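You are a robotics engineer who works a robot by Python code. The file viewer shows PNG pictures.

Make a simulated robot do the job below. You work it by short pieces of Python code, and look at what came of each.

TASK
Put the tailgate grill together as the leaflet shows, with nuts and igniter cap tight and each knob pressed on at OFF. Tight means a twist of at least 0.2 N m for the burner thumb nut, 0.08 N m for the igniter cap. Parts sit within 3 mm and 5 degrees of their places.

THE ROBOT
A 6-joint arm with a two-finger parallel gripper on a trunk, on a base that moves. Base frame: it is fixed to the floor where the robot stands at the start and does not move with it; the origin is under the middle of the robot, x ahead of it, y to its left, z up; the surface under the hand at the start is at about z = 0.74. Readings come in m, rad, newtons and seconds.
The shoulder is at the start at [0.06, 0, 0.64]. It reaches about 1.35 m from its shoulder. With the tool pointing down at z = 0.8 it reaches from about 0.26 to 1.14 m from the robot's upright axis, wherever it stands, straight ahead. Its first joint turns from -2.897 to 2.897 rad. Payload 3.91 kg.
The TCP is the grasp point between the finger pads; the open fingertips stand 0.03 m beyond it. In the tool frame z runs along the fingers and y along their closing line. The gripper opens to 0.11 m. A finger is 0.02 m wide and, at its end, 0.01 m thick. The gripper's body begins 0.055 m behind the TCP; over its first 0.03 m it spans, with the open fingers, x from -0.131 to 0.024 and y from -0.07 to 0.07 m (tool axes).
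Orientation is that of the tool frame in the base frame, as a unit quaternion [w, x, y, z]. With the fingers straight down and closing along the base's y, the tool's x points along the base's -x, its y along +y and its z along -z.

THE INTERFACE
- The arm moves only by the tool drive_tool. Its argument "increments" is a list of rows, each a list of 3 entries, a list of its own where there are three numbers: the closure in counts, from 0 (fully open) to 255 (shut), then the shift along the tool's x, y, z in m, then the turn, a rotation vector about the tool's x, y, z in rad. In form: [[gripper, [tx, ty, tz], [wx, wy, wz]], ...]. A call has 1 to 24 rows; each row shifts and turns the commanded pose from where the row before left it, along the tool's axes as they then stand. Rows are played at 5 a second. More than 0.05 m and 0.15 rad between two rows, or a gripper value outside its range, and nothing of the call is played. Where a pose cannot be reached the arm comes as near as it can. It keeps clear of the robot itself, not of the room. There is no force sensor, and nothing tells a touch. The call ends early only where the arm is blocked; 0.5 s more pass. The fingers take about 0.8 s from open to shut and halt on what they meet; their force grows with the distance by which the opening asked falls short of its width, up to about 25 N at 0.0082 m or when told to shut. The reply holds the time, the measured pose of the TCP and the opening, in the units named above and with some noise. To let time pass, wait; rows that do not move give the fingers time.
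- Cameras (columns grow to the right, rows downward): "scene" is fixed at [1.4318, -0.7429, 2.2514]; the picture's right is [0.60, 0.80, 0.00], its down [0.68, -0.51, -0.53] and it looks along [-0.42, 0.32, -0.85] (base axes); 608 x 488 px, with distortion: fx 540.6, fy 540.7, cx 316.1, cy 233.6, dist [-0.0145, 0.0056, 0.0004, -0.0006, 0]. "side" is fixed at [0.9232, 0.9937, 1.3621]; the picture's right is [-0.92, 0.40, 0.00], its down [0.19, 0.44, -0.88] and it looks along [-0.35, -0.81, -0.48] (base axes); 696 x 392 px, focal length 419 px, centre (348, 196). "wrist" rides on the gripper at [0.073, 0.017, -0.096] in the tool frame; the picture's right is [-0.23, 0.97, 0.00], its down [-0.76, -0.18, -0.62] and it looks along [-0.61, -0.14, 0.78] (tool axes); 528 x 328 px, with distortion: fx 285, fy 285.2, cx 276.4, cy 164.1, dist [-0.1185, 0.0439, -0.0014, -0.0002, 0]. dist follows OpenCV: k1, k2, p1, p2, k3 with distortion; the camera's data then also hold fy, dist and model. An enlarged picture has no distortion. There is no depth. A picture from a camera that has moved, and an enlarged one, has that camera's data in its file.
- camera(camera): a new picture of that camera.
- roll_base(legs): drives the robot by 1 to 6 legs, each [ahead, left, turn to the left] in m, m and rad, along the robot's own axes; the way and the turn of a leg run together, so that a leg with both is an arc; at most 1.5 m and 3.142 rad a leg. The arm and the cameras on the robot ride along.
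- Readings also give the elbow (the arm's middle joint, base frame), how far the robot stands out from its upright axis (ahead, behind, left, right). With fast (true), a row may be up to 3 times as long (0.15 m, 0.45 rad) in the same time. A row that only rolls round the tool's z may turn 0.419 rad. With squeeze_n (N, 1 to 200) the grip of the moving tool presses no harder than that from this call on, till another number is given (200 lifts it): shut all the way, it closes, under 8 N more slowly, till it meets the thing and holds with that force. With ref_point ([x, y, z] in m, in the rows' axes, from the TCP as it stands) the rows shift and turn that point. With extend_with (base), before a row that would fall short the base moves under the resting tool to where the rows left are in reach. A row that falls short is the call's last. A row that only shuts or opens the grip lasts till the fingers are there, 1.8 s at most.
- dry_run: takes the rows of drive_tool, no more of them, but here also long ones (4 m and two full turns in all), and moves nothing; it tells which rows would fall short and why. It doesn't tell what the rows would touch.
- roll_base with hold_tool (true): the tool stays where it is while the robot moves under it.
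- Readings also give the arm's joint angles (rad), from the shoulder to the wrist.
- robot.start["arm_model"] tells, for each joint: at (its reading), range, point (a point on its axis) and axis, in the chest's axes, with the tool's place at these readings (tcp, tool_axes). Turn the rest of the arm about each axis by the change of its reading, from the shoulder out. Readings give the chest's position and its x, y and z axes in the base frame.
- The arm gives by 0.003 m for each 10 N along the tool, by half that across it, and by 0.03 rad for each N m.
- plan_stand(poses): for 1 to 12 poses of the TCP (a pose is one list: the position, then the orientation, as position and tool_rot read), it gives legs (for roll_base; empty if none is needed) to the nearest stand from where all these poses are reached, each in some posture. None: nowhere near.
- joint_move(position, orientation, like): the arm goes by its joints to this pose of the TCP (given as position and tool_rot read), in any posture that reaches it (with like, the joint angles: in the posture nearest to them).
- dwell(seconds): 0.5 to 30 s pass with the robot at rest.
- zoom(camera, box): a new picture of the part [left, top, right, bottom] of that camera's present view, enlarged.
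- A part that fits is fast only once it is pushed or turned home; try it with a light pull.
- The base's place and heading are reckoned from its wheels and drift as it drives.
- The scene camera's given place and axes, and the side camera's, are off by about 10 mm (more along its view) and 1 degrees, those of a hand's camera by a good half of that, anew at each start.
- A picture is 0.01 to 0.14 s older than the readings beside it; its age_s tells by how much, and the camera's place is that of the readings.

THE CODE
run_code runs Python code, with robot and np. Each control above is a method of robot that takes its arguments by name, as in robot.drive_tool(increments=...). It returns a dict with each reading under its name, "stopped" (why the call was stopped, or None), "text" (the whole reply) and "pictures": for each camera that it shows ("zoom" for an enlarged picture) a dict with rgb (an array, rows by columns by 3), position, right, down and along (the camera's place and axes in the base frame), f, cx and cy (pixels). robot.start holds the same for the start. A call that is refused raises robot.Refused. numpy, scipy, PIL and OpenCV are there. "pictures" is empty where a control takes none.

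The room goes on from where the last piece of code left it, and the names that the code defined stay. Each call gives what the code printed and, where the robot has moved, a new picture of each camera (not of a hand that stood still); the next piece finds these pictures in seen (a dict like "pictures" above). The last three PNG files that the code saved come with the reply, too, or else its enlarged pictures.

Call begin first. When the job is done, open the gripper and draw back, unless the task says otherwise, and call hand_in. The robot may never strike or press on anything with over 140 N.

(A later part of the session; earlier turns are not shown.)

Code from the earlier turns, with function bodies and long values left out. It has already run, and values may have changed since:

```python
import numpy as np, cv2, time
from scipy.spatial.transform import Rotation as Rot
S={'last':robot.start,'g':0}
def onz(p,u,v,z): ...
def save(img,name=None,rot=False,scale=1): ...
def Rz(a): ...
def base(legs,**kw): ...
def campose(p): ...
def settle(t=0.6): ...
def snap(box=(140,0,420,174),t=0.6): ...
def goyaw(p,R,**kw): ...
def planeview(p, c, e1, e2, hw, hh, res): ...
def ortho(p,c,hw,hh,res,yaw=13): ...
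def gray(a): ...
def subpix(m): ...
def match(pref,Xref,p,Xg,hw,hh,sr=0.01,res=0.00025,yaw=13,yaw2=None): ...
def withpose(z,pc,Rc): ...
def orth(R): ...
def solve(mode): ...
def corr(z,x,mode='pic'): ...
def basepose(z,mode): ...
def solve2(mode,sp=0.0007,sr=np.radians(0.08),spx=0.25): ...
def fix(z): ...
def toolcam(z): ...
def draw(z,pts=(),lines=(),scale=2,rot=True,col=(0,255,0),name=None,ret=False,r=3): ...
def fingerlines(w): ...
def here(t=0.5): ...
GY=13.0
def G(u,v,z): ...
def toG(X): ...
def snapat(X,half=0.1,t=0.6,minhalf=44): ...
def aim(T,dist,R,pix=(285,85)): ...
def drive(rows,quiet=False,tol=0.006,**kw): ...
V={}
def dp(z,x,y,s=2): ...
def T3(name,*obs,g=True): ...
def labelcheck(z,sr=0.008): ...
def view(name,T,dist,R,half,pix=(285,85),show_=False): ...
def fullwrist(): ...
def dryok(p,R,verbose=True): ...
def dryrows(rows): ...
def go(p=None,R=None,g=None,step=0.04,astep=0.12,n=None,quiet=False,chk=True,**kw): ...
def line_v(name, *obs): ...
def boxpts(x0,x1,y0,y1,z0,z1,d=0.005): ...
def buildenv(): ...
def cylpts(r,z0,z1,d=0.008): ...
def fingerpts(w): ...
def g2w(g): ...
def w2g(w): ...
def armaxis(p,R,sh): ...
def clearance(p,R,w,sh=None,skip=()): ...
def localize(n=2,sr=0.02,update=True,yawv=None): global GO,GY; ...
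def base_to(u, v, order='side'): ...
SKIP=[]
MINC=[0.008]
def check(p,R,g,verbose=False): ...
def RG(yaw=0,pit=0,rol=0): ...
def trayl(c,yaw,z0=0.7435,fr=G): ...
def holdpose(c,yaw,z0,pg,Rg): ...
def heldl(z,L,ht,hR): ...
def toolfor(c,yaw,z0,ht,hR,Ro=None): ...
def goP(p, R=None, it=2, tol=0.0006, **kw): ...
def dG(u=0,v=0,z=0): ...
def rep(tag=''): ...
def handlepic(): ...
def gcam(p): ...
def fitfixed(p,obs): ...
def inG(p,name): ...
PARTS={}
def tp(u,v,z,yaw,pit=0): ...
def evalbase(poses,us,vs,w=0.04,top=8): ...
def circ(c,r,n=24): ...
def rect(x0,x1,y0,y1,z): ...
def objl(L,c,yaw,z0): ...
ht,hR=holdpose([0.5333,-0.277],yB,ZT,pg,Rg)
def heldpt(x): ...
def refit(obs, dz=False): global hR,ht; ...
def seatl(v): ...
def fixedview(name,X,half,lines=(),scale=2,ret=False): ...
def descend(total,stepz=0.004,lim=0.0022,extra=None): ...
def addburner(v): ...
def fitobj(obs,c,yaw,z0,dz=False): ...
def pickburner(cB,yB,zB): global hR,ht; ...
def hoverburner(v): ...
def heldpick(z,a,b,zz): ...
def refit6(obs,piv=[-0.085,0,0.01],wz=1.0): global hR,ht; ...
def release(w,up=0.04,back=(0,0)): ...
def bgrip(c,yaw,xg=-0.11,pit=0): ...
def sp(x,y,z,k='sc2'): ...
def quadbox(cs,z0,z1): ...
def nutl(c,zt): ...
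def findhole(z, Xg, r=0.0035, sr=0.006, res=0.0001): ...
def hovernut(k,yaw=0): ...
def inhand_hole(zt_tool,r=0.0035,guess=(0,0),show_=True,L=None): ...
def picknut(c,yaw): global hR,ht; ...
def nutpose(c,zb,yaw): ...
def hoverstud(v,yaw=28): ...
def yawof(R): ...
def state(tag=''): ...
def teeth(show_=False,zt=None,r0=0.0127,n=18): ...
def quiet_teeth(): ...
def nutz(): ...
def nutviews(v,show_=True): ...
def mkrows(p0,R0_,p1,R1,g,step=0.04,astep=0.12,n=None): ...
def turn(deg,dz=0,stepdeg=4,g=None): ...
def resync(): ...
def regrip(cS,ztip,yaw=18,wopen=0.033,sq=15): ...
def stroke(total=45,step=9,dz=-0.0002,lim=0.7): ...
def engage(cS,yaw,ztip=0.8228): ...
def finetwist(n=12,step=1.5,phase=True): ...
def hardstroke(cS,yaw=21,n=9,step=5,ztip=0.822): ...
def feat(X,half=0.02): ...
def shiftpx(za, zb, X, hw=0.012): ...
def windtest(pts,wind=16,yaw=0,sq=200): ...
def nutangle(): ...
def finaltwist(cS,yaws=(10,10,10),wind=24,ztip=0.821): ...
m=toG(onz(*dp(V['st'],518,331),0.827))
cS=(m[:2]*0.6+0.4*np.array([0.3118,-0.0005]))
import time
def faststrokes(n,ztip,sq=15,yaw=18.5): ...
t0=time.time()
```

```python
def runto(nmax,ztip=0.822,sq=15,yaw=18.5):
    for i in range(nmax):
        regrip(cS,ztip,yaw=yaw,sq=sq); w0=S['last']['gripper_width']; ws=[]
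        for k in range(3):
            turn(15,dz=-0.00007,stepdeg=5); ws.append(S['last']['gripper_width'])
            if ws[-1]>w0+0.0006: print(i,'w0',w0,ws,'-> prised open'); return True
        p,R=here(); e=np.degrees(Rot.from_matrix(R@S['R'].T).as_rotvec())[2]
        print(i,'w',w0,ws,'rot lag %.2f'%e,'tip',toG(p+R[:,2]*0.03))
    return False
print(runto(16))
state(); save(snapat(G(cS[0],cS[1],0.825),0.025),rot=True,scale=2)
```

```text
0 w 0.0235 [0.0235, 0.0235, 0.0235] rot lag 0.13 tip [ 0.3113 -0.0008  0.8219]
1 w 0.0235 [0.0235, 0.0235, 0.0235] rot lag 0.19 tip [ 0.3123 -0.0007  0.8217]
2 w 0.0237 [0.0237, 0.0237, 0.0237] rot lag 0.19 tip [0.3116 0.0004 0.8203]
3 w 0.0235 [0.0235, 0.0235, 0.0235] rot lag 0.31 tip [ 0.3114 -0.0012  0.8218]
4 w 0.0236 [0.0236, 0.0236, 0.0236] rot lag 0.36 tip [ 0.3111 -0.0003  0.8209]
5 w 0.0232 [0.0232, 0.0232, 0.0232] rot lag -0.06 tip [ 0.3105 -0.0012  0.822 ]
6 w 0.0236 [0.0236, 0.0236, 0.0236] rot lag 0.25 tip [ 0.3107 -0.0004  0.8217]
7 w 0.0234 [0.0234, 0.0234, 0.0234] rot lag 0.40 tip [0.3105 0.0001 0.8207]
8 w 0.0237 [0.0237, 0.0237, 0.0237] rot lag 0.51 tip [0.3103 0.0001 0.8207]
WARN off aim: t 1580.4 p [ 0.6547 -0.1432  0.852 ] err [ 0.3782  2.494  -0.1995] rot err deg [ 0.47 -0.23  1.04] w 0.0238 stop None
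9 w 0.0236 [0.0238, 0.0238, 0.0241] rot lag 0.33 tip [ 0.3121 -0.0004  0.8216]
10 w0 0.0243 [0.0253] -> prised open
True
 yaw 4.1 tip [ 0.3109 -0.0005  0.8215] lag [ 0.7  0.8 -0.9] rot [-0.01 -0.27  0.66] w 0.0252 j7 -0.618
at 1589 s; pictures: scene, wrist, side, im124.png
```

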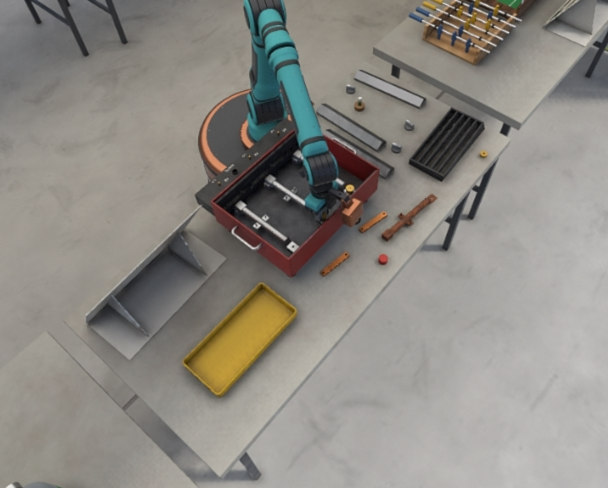

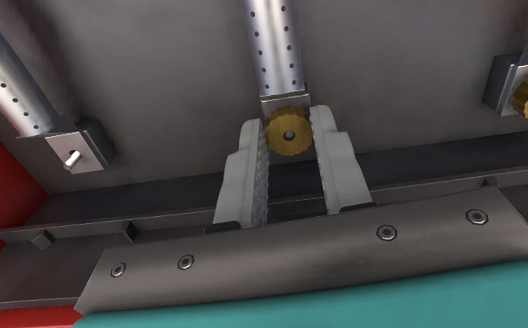

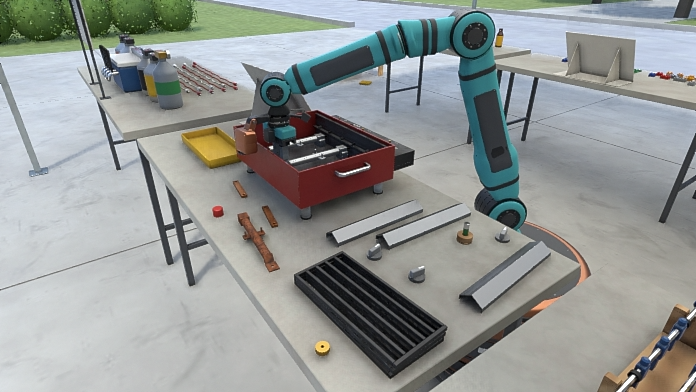

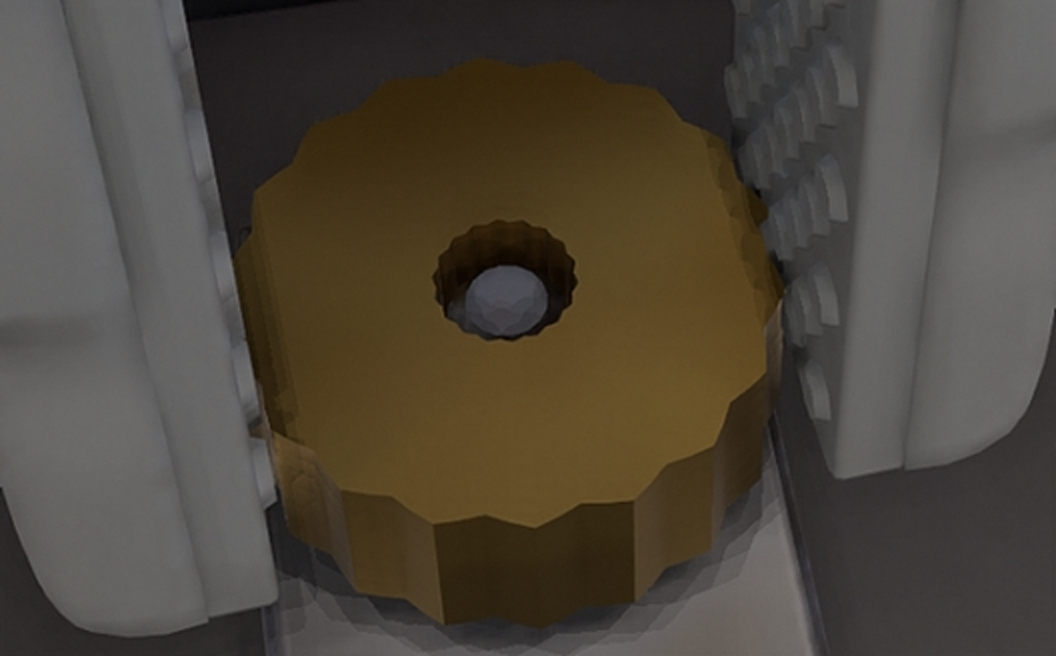

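```python
for i in range(2):
    a=hardstroke(cS,yaw=21,n=9,step=5,ztip=0.8215)
state()
```

```text
WARN off aim: t 1596.3 p [ 0.6546 -0.1452  0.8499] err [ 1.136   0.112  -1.9997] rot err deg [ 0.11 -0.46  1.17] w 0.0238 stop None
WARN off aim: t 1598.1 p [ 0.6545 -0.1451  0.8499] err [ 1.036   0.212  -1.9997] rot err deg [-0.05 -0.37  1.34] w 0.0236 stop None
WARN off aim: t 1602.3 p [ 0.6545 -0.145   0.8499] err [ 1.036   0.312  -1.9997] rot err deg [ 0.04 -0.36  1.23] w 0.0236 stop None
WARN off aim: t 1604.1 p [ 0.6545 -0.1449  0.8499] err [ 1.036   0.412  -1.9997] rot err deg [ 0.13 -0.24  1.28] w 0.0236 stop None
WARN off aim: t 1605.9 p [ 0.6535 -0.1446  0.8502] err [ 0.036   0.712  -1.6997] rot err deg [ 0.24 -0.36  1.21] w 0.0236 stop None
WARN off aim: t 1607.6 p [ 0.6536 -0.1446  0.8502] err [ 0.136   0.712  -1.6997] rot err deg [ 0.34 -0.37  1.5 ] w 0.0236 stop None
WARN off aim: t 1609.5 p [ 0.6536 -0.1445  0.8502] err [ 0.136   0.812  -1.6997] rot err deg [ 0.22 -0.26  1.44] w 0.0236 stop None
w0 0.0238 lag [0.67 0.76 0.78 0.64 0.71 0.82 0.63 0.91 0.9 ] slip [0.4 0.4 0.3 0.2 0.3 0.5 0.5 0.3 0.1] w [23.8 23.8 23.6 23.6 23.6 23.6 23.6 23.6 23.6]
WARN off aim: t 1616.8 p [ 0.6543 -0.1452  0.8513] err [ 0.5227  0.38   -1.1996] rot err deg [ 0.32 -0.29  1.27] w 0.0237 stop None
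WARN off aim: t 1618.7 p [ 0.6542 -0.1451  0.8514] err [ 0.4227  0.48   -1.0996] rot err deg [0.12 0.01 1.17] w 0.0238 stop None
WARN off aim: t 1620.7 p [ 0.654  -0.145   0.8514] err [ 0.2227  0.58   -1.0996] rot err deg [ 0.05 -0.24  1.46] w 0.024 stop None
WARN off aim: t 1622.5 p [ 0.654  -0.145   0.8515] err [ 0.2227  0.58   -0.9996] rot err deg [0.35 0.03 1.22] w 0.025 stop None
w0 0.0237 lag [0.66 0.77 0.87 0.79 0.72 0.66 0.74 0.68 0.46] slip [  0.1  -0.8  -4.3  -8.4 -12.4 -16.8 -21.6 -26.5 -31.4] w [23.7 23.8 24.  24.3 24.9 25.  25.  24.9 24.3]
 yaw -23.4 tip [ 0.3111 -0.0012  0.8221] lag [ 1.   0.1 -0.4] rot [ 0.25 -0.2   0.45] w 0.0243 j7 -0.14
at 1634 s; pictures: scene, wrist, side, 3480_zoom.png, 3485_zoom.png, 3486_zoom.png
```

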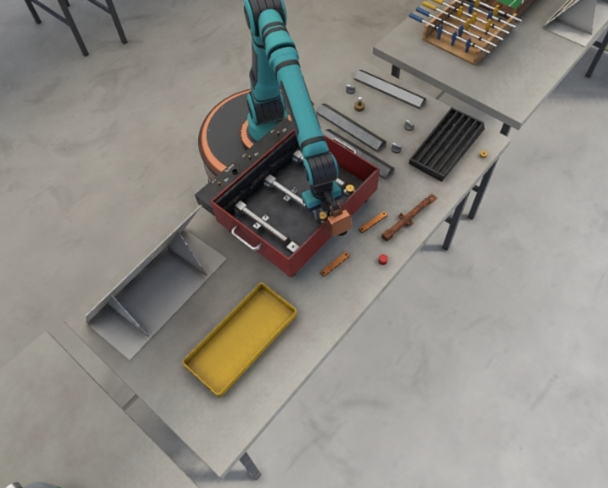

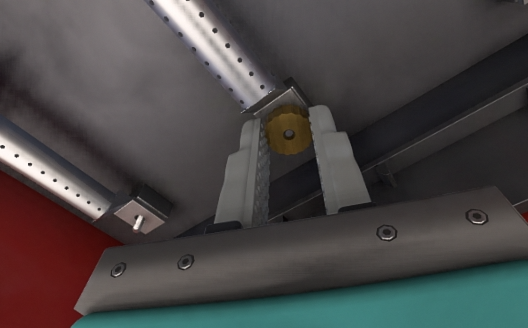

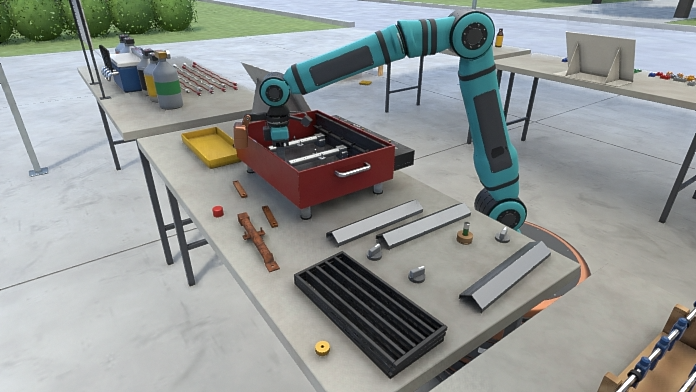

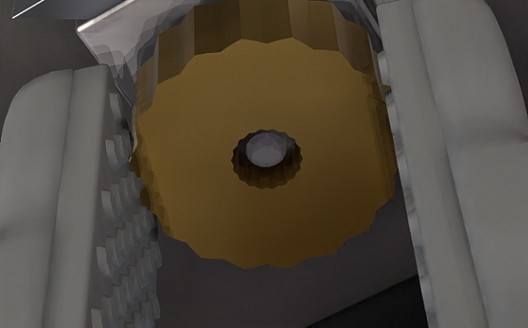

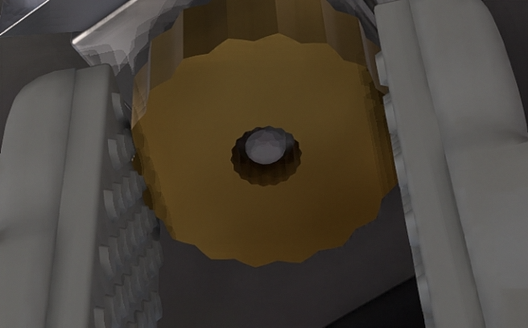

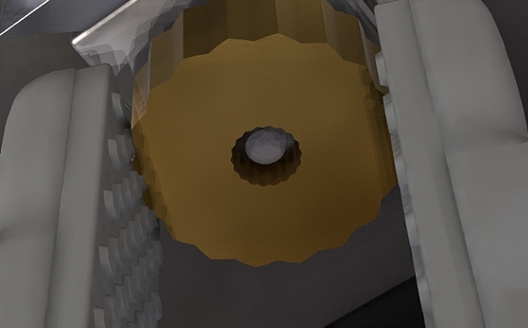

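```python
finaltwist(cS,yaws=(14,14),wind=24,ztip=0.821)
state()
go(S['p']+dG(0,0,0.03),step=0.01,quiet=True,chk=False)
go(S['p']+dG(0,0,0.12),step=0.04,quiet=True,chk=False)
SKIP[:]=[]; MINC[0]=0.004
for yaw in (0,20,-20):
    c=PARTS['nut3']; p,R=tp(c[0],c[1],0.7475,yaw); print(yaw,clearance(p,R,0.04)[:4])
c=hovernut('nut3',0)
```

```text
WARN off aim: t 1642.0 p [ 0.6541 -0.1446  0.8515] err [-0.1099  0.5187 -0.6995] rot err deg [ 0.16 -0.22  1.15] w 0.0234 stop None
WARN off aim: t 1642.9 p [ 0.6541 -0.1446  0.8515] err [-0.1099  0.5187 -0.6995] rot err deg [ 0.25 -0.1   1.57] w 0.0236 stop None
WARN off aim: t 1644.1 p [ 0.6545 -0.1435  0.8522] err [0.2901 1.6187 0.0005] rot err deg [ 0.25 -0.22  1.23] w 0.024 stop None
WARN off aim: t 1645.0 p [ 0.6547 -0.1435  0.8523] err [0.4901 1.6187 0.1005] rot err deg [0.46 0.   1.16] w 0.0246 stop None
yaw 14 w0 0.0234 [0.0234, 0.0236, 0.024, 0.0246] nut advanced 8.4 deg
WARN off aim: t 1655.8 p [ 0.6545 -0.1434  0.8511] err [ 0.7112  1.1506 -0.5995] rot err deg [-0.1  -0.14  1.23] w 0.0236 stop None
WARN off aim: t 1656.7 p [ 0.6544 -0.1434  0.8512] err [ 0.6112  1.1506 -0.4995] rot err deg [ 0.01 -0.01  1.27] w 0.0241 stop None
yaw 14 w0 0.0244 [0.024, 0.0231, 0.0236, 0.0241] nut advanced 3.2 deg
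 yaw -9.7 tip [ 0.311  -0.0003  0.8213] lag [ 0.7  0.2 -0.4] rot [ 0.07 -0.07  0.38] w 0.033 j7 -0.375
0 [(0.006, 'fingers', 'table'), (0.0498, 'fingers', 'grates'), (0.0498, 'upper', 'table'), (0.0599, 'upper', 'tent2')]
20 [(0.0059, 'fingers', 'table'), (0.043, 'fingers', 'grates'), (0.0498, 'upper', 'table'), (0.0568, 'body', 'grates')]
-20 [(0.0059, 'fingers', 'table'), (0.0392, 'fingers', 'grates'), (0.0498, 'upper', 'table'), (0.0549, 'body', 'grates')]
[(0.006, 'fingers', 'table'), (0.0498, 'fingers', 'grates'), (0.0498, 'upper', 'table'), (0.0599, 'upper', 'tent2')]
WARN off aim: t 1667.1 p [0.7324 0.5141 0.9808] err [-6.2654  1.7071  0.7869] rot err deg [ 0.05 -0.36  0.16] w 0.0391 stop None
nut at [0.5518 0.6119 0.7552] 0.9397433400154114
at 1669 s; pictures: scene, wrist, side, im125.png
```

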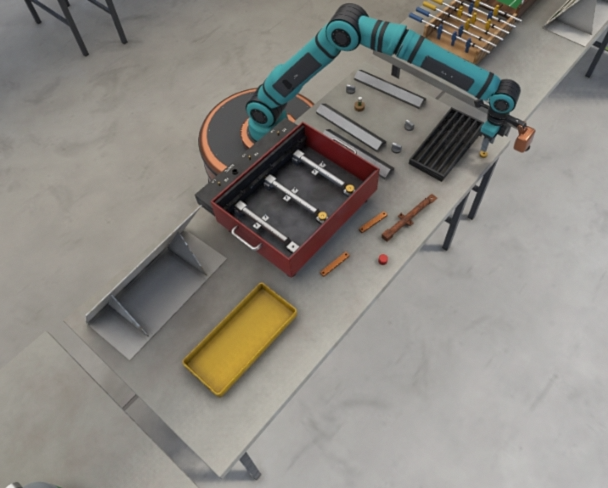

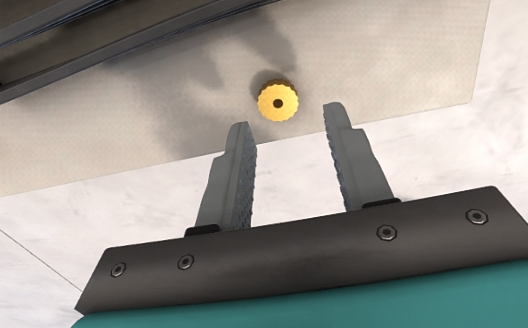

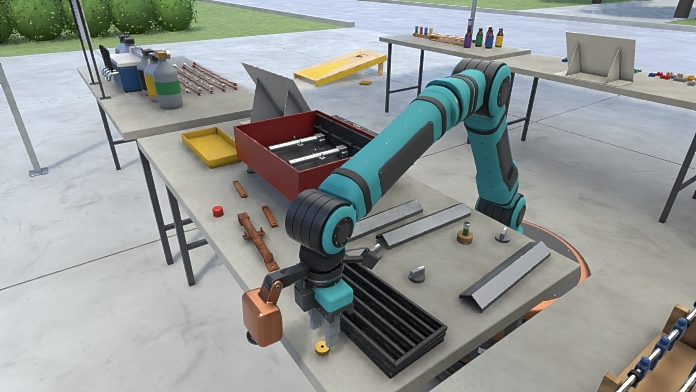

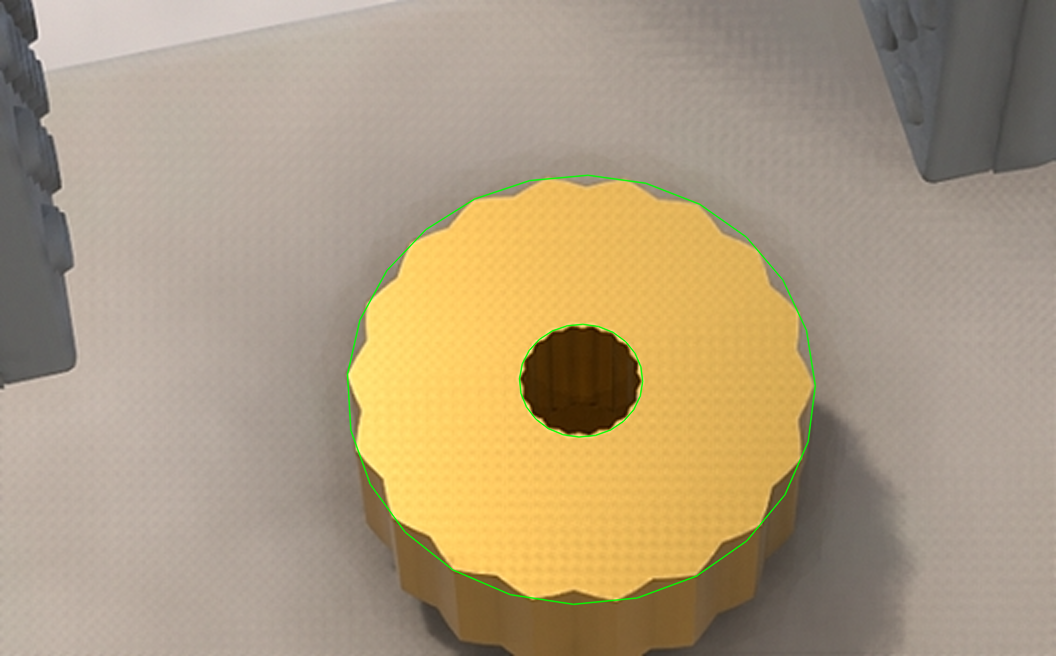

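```python
picknut(c,0); print(S['last']['gripper_width'])
hoverstud(-0.14,20)
```

```text
WARN off aim: t 1672.0 p [0.7331 0.5094 0.777 ] err [-6.0469  0.7099  0.2867] rot err deg [ 0.05 -0.36  0.16] w 0.0391 stop None
at G [0.5512 0.6125 0.7761] err mm [-0.5  0.6 -1.1] rot [-0.02 -0.28  0.21]
t 1675.1 p [0.7345 0.5098 0.7763] err [-4.99    1.6412 -0.0133] rot err deg [-0.08 -0.26  0.16] w 0.0235 stop None
gripped G [0.5515 0.6124 0.7762] lag mm [-4.1  2.1 -0.1] rot [-0.16 -0.19  0.18] w 0.0235
in hand [ 0.3963  0.38   21.0122] 0.81
ht [ 0.4372  0.4177 34.6121] tilt [-0.003  -0.0028 -1.    ]
0.0235
  clr (0.017, 'fingers', 'ledges', 1.0)
at 1687 s; pictures: scene, wrist, side, im126.png, im127.png
```

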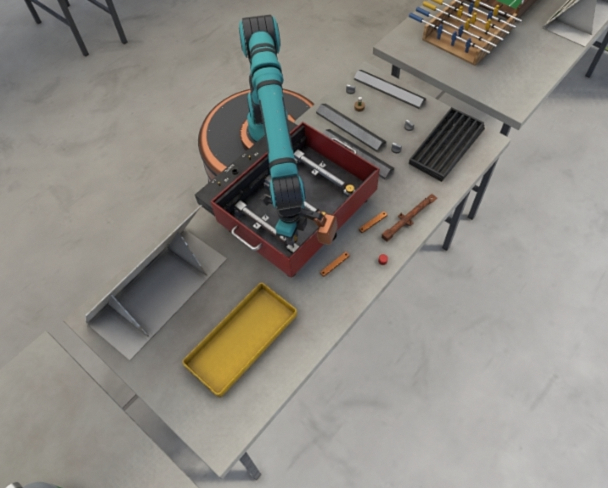

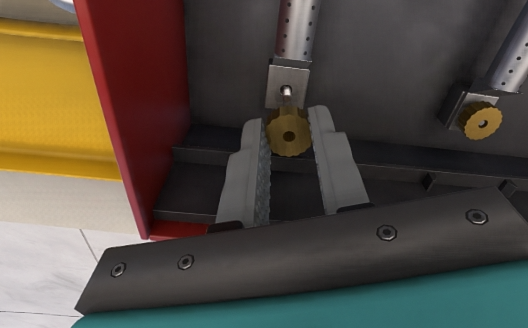

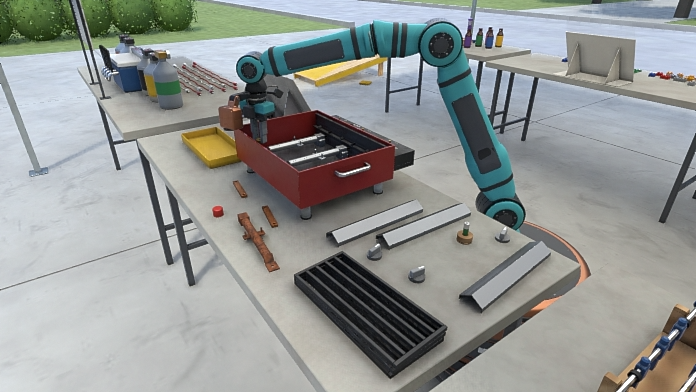

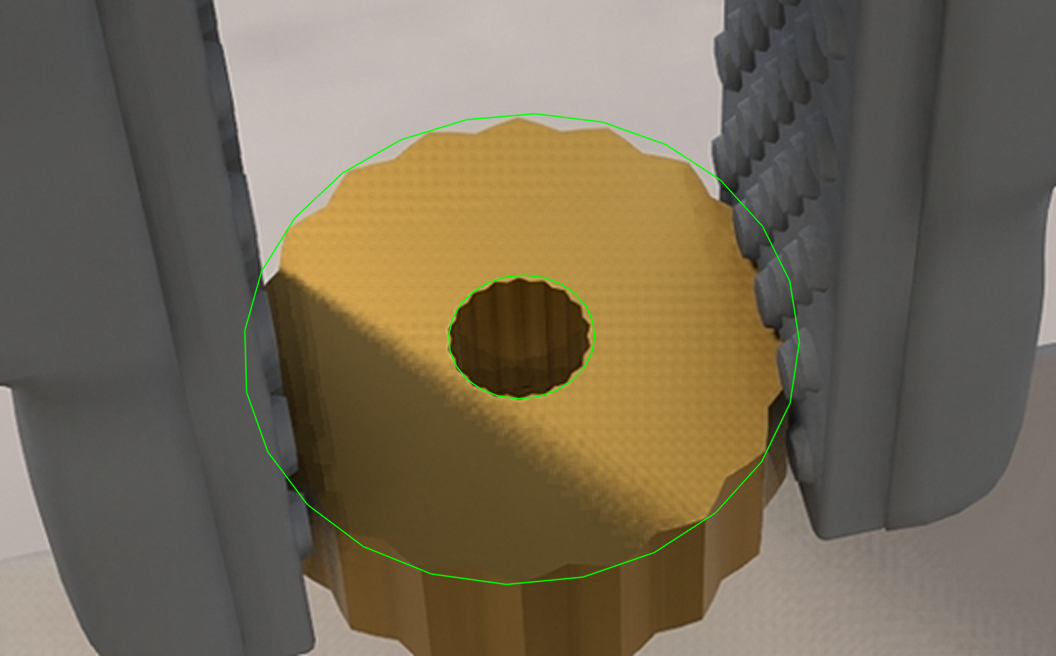

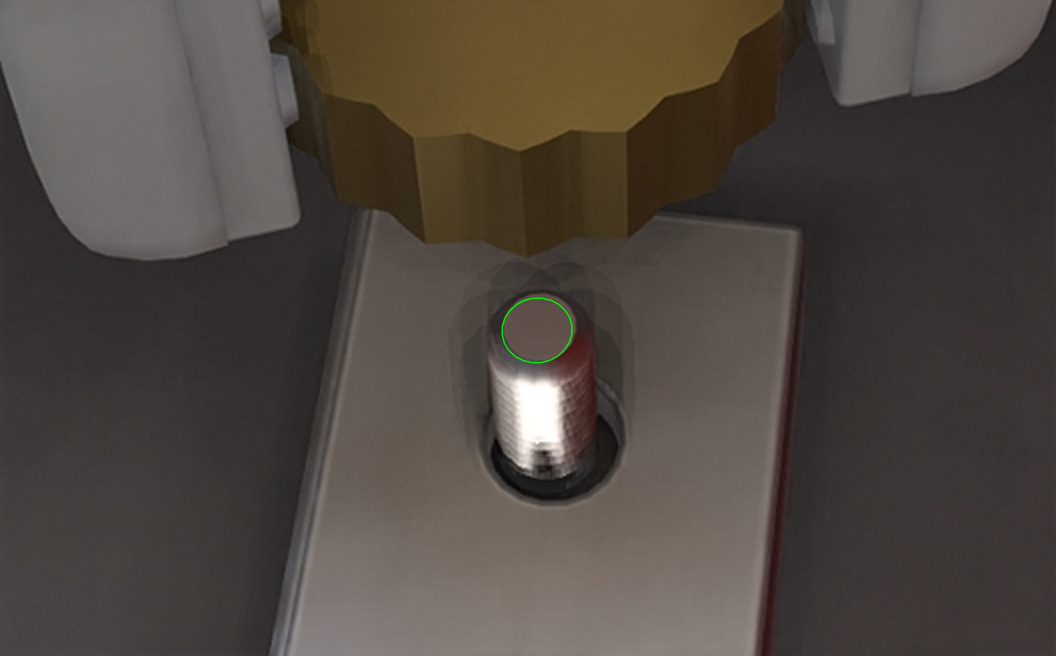

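```python
state('hover')
m=toG(onz(*dp(V['st'],541,326),0.827)); print(m)
cS=(m[:2]*0.6+0.4*np.array([0.3118,-0.1405])); print(cS)
```

```text
hover yaw 20.2 tip [ 0.3142 -0.1411  0.8592] lag [ 1.6 -0.4 -0.4] rot [-0.01 -0.42  0.16] w 0.0235 j7 -1.045
[ 0.312  -0.1407  0.827 ]
[ 0.3119 -0.1406]
at 1687 s; pictures: scene, wrist, side
```

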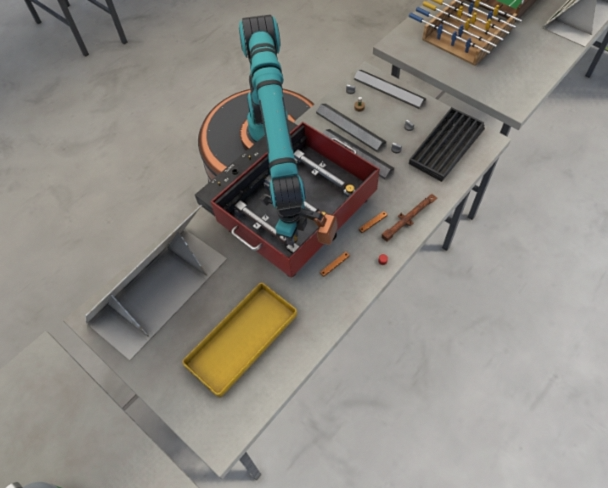

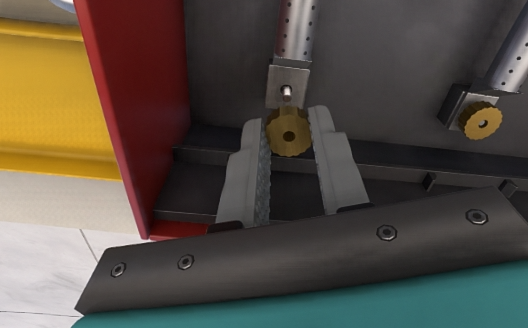

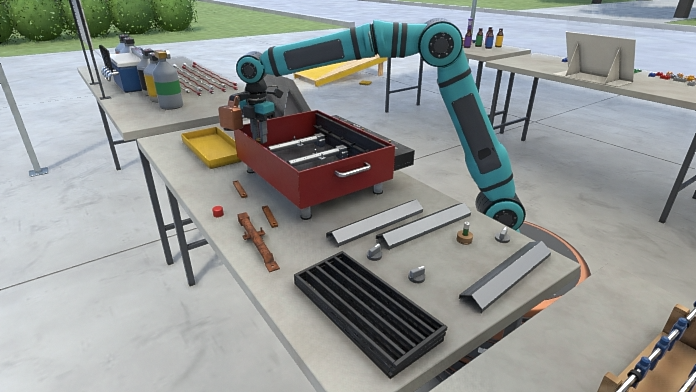

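```python
S['R']=Rz(0.45)@S['R']; S['p']=S['p']+dG(0.0016,-0.0002,0)
SKIP[:]=[('fingers','studs')]; MINC[0]=0.001
goP(*nutpose(cS,0.830,20),step=0.008,it=4)
descend(0.012,0.002,lim=0.0018); state()
save(snapat(G(cS[0],cS[1],0.825),0.025),rot=True,scale=2)
```

```text
clr (0.011, 'fingers', 'burner-14', 1.0)
at G [ 0.3115 -0.1405  0.8638] err mm [-1.   0.4 -0.8] rot [ 0.11 -0.35  0.08]
  obj [ 0.3119 -0.1404  0.8276] lag [-0.3  0.5 -0.6] rot [-0.03 -0.32  0.13]
  obj [ 0.3115 -0.1407  0.8271] lag [-0.6  0.2  0.9] rot [-0.04 -0.3   0.13]
  contact
 yaw 20.1 tip [ 0.3121 -0.1416  0.8321] lag [-0.5 -0.4  1.3] rot [-0.1  -0.23  0.13] w 0.0235 j7 -1.045
at 1697 s; pictures: scene, wrist, side, im128.png
```

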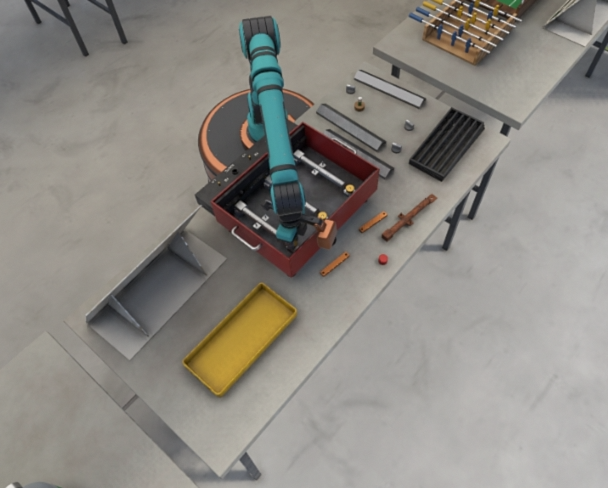

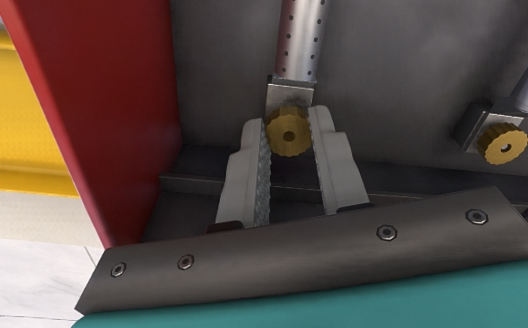

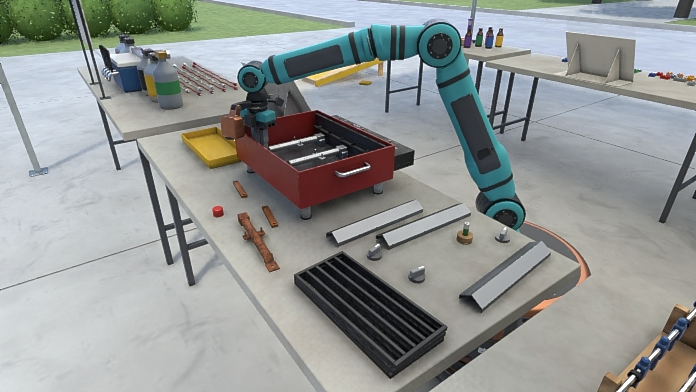

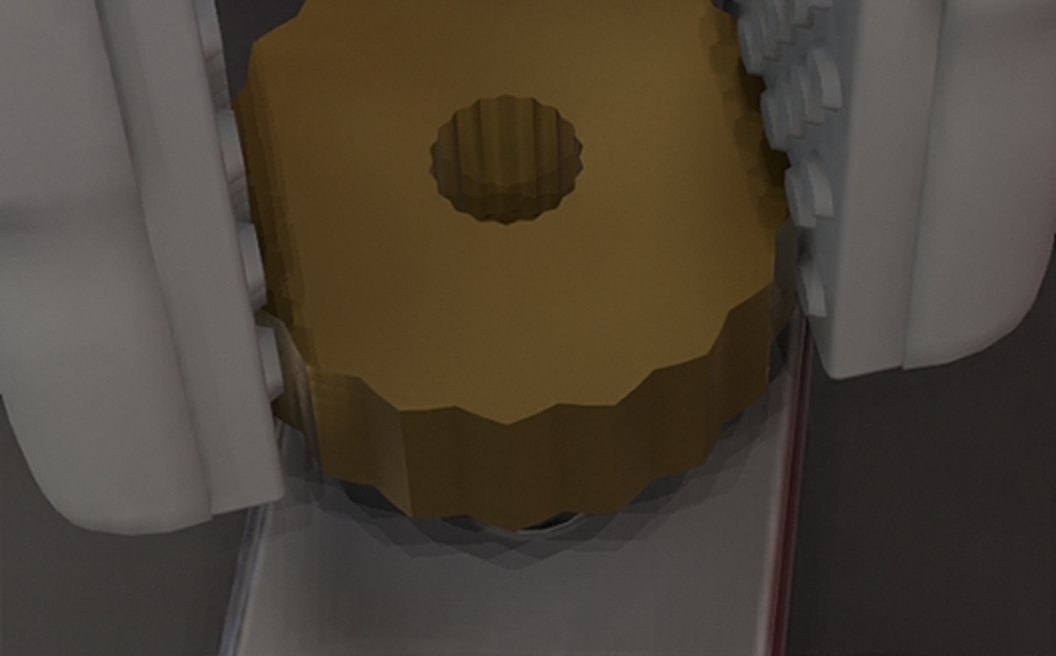

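```python
go(S['p']+dG(0,0,-0.001),quiet=True,chk=False); p,R,lag,e=state(); print(toG(p+R@ht))
if toG(p+R@ht)[2]>0.8262:
    go(S['p']+dG(0,0,0.022),step=0.008,quiet=True,chk=False)
    p,R=here(); X=inhand_hole(0.0210,show_=False)
    z=snapat(G(cS[0],cS[1],0.827),0.025); V['st']=z; draw(z,lines=[[G(*x) for x in circ([cS[0],cS[1],0.827],0.0019)]])
    print(toG(p+R@ht))
```

```text
yaw 20.1 tip [ 0.3115 -0.141   0.8289] lag [-1.   0.1 -0.9] rot [-0.07 -0.07  0.06] w 0.0235 j7 -1.044
[ 0.311  -0.1408  0.8243]
at 1698 s; pictures: scene, wrist, side
```

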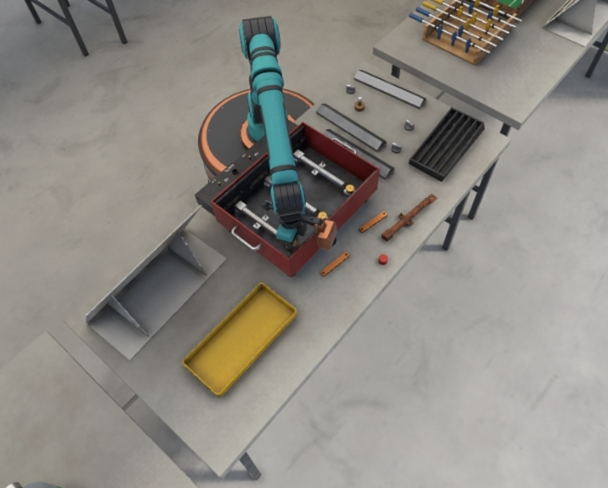

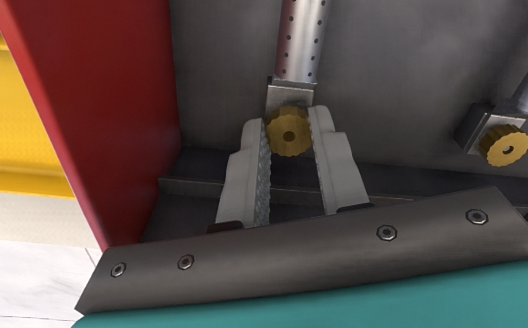

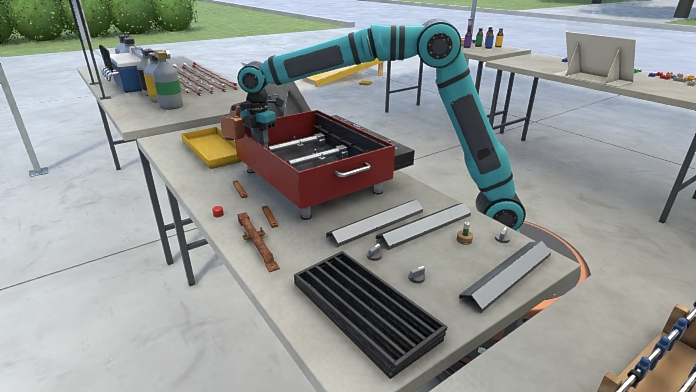

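```python
descend(0.007,0.0018,lim=0.003); state()
X=inhand_hole(0.0210)
```

```text
obj [ 0.3121 -0.1411  0.8236] lag [ 0.1 -0.3  0.1] rot [-0.05 -0.08  0.07]
  obj [ 0.3122 -0.1404  0.8221] lag [0.1 0.5 0.3] rot [-0.01 -0.24  0.1 ]
  obj [ 0.3114 -0.1403  0.8199] lag [-0.7  0.6 -0.1] rot [-0.04 -0.16  0.12]
  obj [ 0.3114 -0.1403  0.8199] lag [-0.7  0.6  1.5] rot [-0.12 -0.18  0.12]
 yaw 20.1 tip [ 0.3119 -0.1405  0.8245] lag [-0.7  0.6  1.5] rot [-0.12 -0.18  0.12] w 0.0235 j7 -1.044
in hand [ 0.7359  0.5905 21.    ] 0.88
at 1703 s; pictures: scene, wrist, side, im129.png
```

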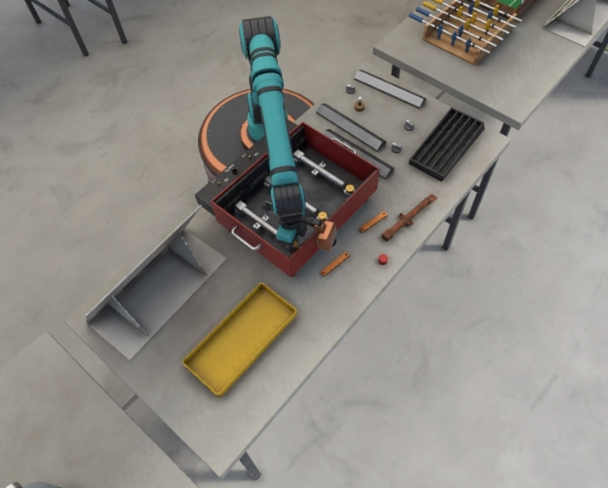

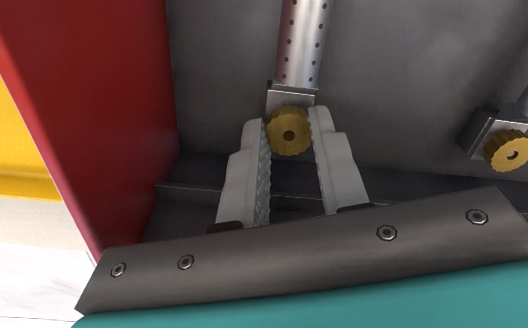

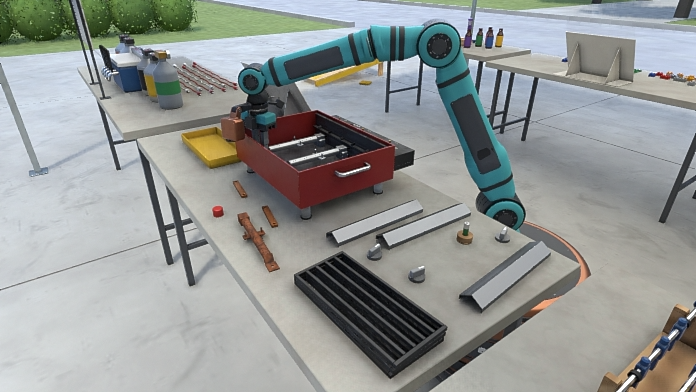

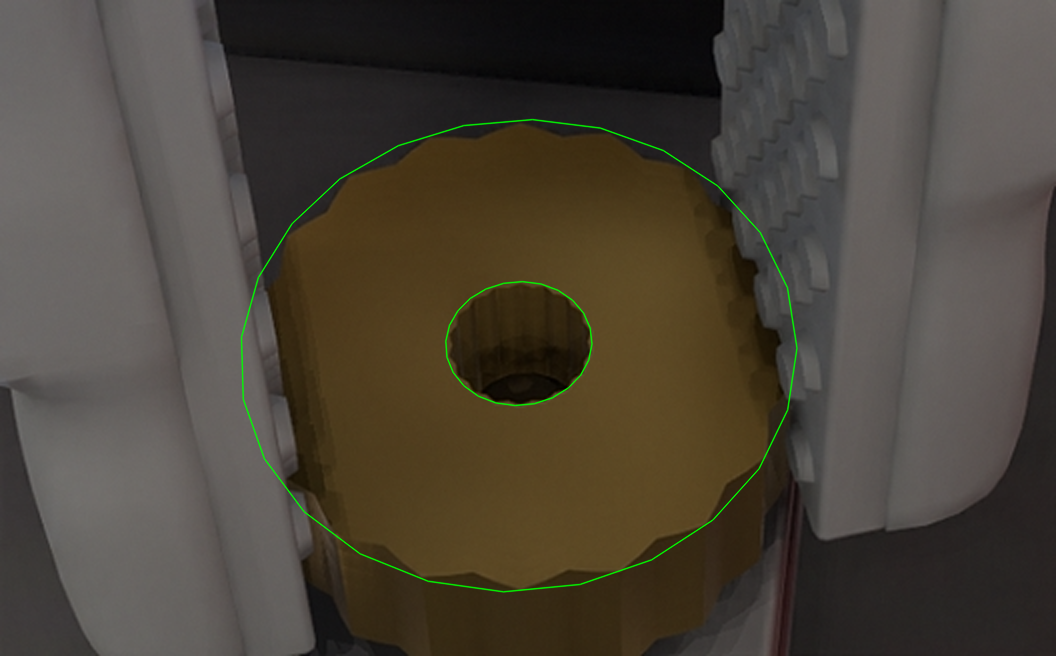

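```python
for yaw in (21,0,-27):
    p,R=tp(cS[0],cS[1],0.821,yaw); print(yaw,clearance(p,R,0.034,skip=SKIP)[:4])
turn(46.5,dz=-0.0002,stepdeg=4); state('first')
faststrokes(3,0.8240); faststrokes(10,0.8232); faststrokes(10,0.8226)
go(g=w2g(0.033),quiet=True,chk=False); save(snapat(G(cS[0],cS[1],0.825),0.025),rot=True,scale=2); state()
```

```text
21 [(0.0035, 'fingers', 'burner-14'), (0.0094, 'body', 'walls'), (0.0102, 'orange', 'walls'), (0.0131, 'fingers', 'ledges')]
0 [(0.0071, 'fingers', 'burner-14'), (0.0131, 'body', 'walls'), (0.0236, 'fingers', 'ledges'), (0.0255, 'fingers', 'floor')]
-27 [(0.0024, 'fingers', 'burner-14'), (0.0061, 'orange', 'walls'), (0.0082, 'body', 'walls'), (0.0106, 'fingers', 'ledges')]
first yaw -26.6 tip [ 0.3113 -0.1398  0.8245] lag [-1.2  1.3  1.7] rot [-0.03  0.08 -0.1 ] w 0.0235 j7 -0.227
0 w 0.0234 0.0234 rot lag -0.17 tip [ 0.3129 -0.141   0.8236] lag [ 0.2 -0.3  0.4]
1 w 0.0236 0.0236 rot lag -0.18 tip [ 0.3125 -0.1407  0.8248] lag [0.3 0.1 0.6]
2 w 0.0234 0.0234 rot lag -0.08 tip [ 0.3125 -0.1405  0.8239] lag [ 0.4  1.  -0. ]
0 w 0.0233 0.0233 rot lag -0.09 tip [ 0.3123 -0.1402  0.8238] lag [0.2 1.2 0.1]
1 w 0.0237 0.0237 rot lag -0.28 tip [ 0.3128 -0.1406  0.8217] lag [ 0.8  1.  -1.8]
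2 w 0.0235 0.0235 rot lag -0.05 tip [ 0.3116 -0.1402  0.8242] lag [-0.4  0.5  0.3]
3 w 0.0235 0.0235 rot lag -0.24 tip [ 0.3119 -0.1407  0.8229] lag [-0.1  0.1 -0.8]
4 w 0.0237 0.0237 rot lag -0.17 tip [ 0.312  -0.1401  0.8244] lag [-0.2  1.1  0.2]
5 w 0.0235 0.0235 rot lag -0.07 tip [ 0.3118 -0.1403  0.8238] lag [-0.1  0.6  0.7]
6 w 0.0237 0.0237 rot lag 0.07 tip [ 0.3115 -0.1411  0.8229] lag [-0.6 -0.3  0. ]
7 w 0.0234 0.0234 rot lag -0.11 tip [ 0.3125 -0.1407  0.8225] lag [ 0.4  0.6 -0.3]
8 w 0.0235 0.0235 rot lag -0.16 tip [ 0.3123 -0.1412  0.8222] lag [ 0.   0.4 -1.2]
9 w 0.0234 0.0234 rot lag -0.32 tip [ 0.3117 -0.1404  0.8231] lag [-0.6  1.1  0. ]
0 w 0.0236 0.0236 rot lag -0.21 tip [ 0.312  -0.1404  0.8226] lag [-0.2  1.2 -0.3]
1 w 0.0235 0.0235 rot lag -0.03 tip [ 0.3123 -0.1405  0.822 ] lag [ 0.1  1.  -0.7]
2 w 0.0235 0.0235 rot lag -0.38 tip [ 0.3118 -0.1413  0.8225] lag [-0.6 -0.5  0.1]
3 w 0.0236 0.0236 rot lag 0.01 tip [ 0.3127 -0.1405  0.8228] lag [0.4 0.2 0.6]
4 w 0.0236 0.0236 rot lag 0.06 tip [ 0.3115 -0.1395  0.8217] lag [-0.4  1.9 -0.6]
5 w 0.0233 0.0233 rot lag -0.05 tip [ 0.311  -0.1408  0.8218] lag [-1.   0.6 -0.3]
6 w 0.0237 0.0237 rot lag -0.25 tip [ 0.3113 -0.1407  0.8209] lag [-1.2  0.5 -0.4]
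7 w 0.0232 0.0232 rot lag -0.01 tip [ 0.312  -0.1401  0.8231] lag [-0.8  1.7  1.1]
8 w 0.0232 0.0232 rot lag 0.12 tip [ 0.3123 -0.1405  0.8216] lag [-0.5  1.1 -0.2]
9 w 0.0235 0.0235 rot lag 0.06 tip [ 0.3105 -0.1397  0.8226] lag [-2.1  1.7  0.1]
 yaw -26.5 tip [ 0.3115 -0.1398  0.822 ] lag [-1.   1.5 -0.5] rot [ 0.12 -0.01 -0.01] w 0.0323 j7 -0.232
at 1880 s; pictures: scene, wrist, side, im130.png
```

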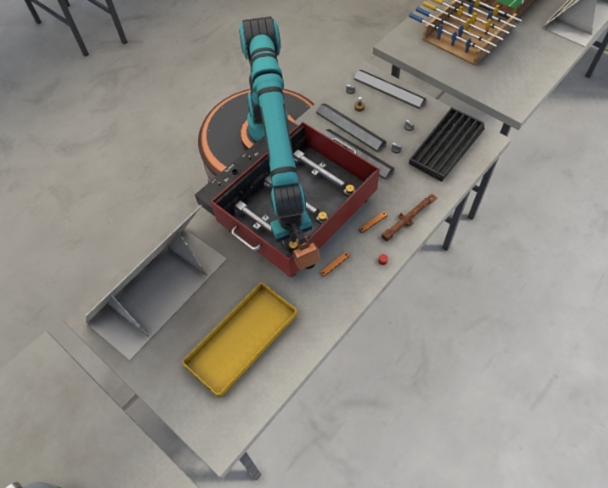

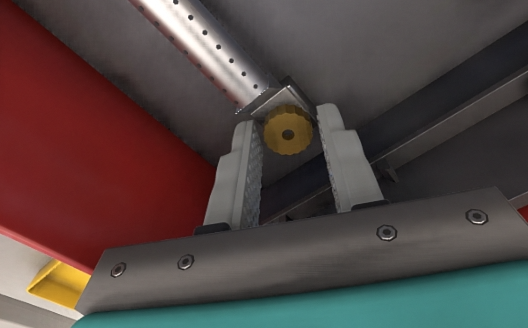

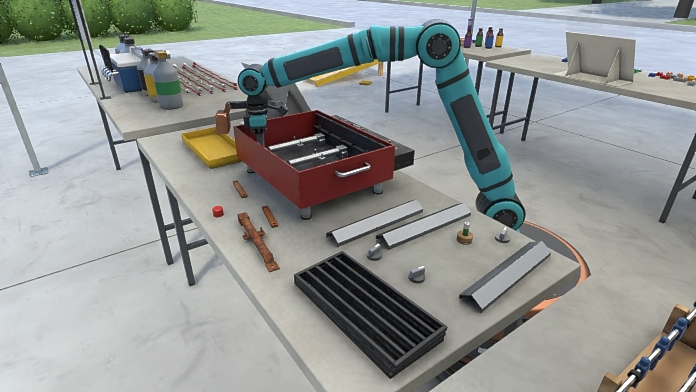

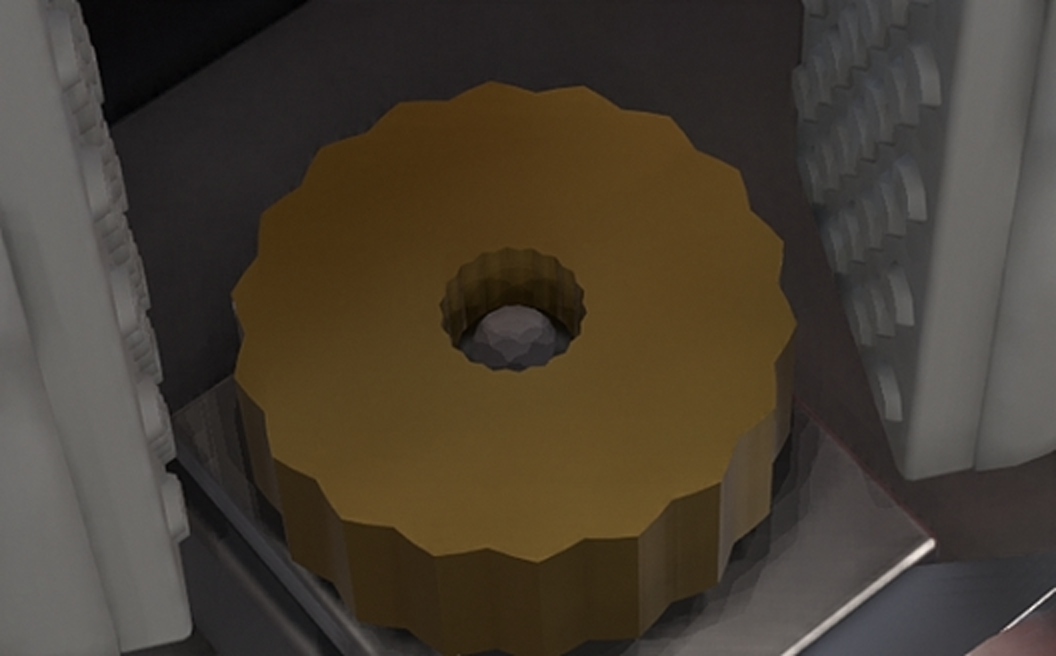

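```python
ok=runto(18); print(ok)
if ok:
    go(g=w2g(0.033),quiet=True,chk=False); state('free')
    for i in range(3):
        a=hardstroke(cS,yaw=21,n=9,step=5,ztip=0.8215)
        if a[-1,2]<-10: break
    go(g=w2g(0.033),quiet=True,chk=False); state('free')
save(snapat(G(cS[0],cS[1],0.825),0.025),rot=True,scale=2)
```

```text
0 w 0.0238 [0.0238, 0.0238, 0.0238] rot lag -0.06 tip [ 0.3115 -0.141   0.8212]
1 w 0.0236 [0.0236, 0.0236, 0.0236] rot lag -0.01 tip [ 0.3123 -0.1413  0.8214]
2 w 0.0235 [0.0235, 0.0235, 0.0235] rot lag 0.06 tip [ 0.3124 -0.1412  0.8219]
3 w 0.0235 [0.0235, 0.0235, 0.0235] rot lag 0.08 tip [ 0.3112 -0.1408  0.8217]
4 w 0.0236 [0.0236, 0.0236, 0.0236] rot lag -0.08 tip [ 0.3114 -0.1407  0.8226]
5 w 0.0235 [0.0235, 0.0235, 0.0235] rot lag -0.03 tip [ 0.3122 -0.141   0.8216]
6 w 0.0236 [0.0236, 0.0236, 0.0236] rot lag 0.18 tip [ 0.3126 -0.1405  0.8223]
7 w 0.0232 [0.0232, 0.0232, 0.0232] rot lag 0.41 tip [ 0.3116 -0.1402  0.8222]
8 w 0.0234 [0.0234, 0.0234, 0.0234] rot lag 0.54 tip [ 0.3115 -0.1408  0.8199]
9 w0 0.0234 [0.0234, 0.0238, 0.025] -> prised open
True
free yaw -26.1 tip [ 0.312  -0.1413  0.8202] lag [-0.1  0.5 -1.9] rot [ 0.16 -0.12  0.42] w 0.033 j7 -0.239
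WARN off aim: t 1991.3 p [ 0.6889 -0.2795  0.8519] err [-1.7797  1.5293 -0.2037] rot err deg [ 0.35 -0.04  1.45] w 0.0231 stop None
w0 0.0246 lag [0.45 0.55 0.44 0.46 0.46 0.51 0.43 0.58 0.65] slip [ -3.9  -8.2 -12.7 -17.9 -22.9 -27.6 -31.6 -32.4 -32.1] w [24.8 24.7 24.7 24.6 24.  23.4 23.1 23.1 23.1]
free yaw -23.6 tip [ 0.3114 -0.141   0.8207] lag [-0.7  0.9 -1.4] rot [-0.07 -0.2   0.32] w 0.0323 j7 -0.284
at 1994 s; pictures: scene, wrist, side, im131.png
```

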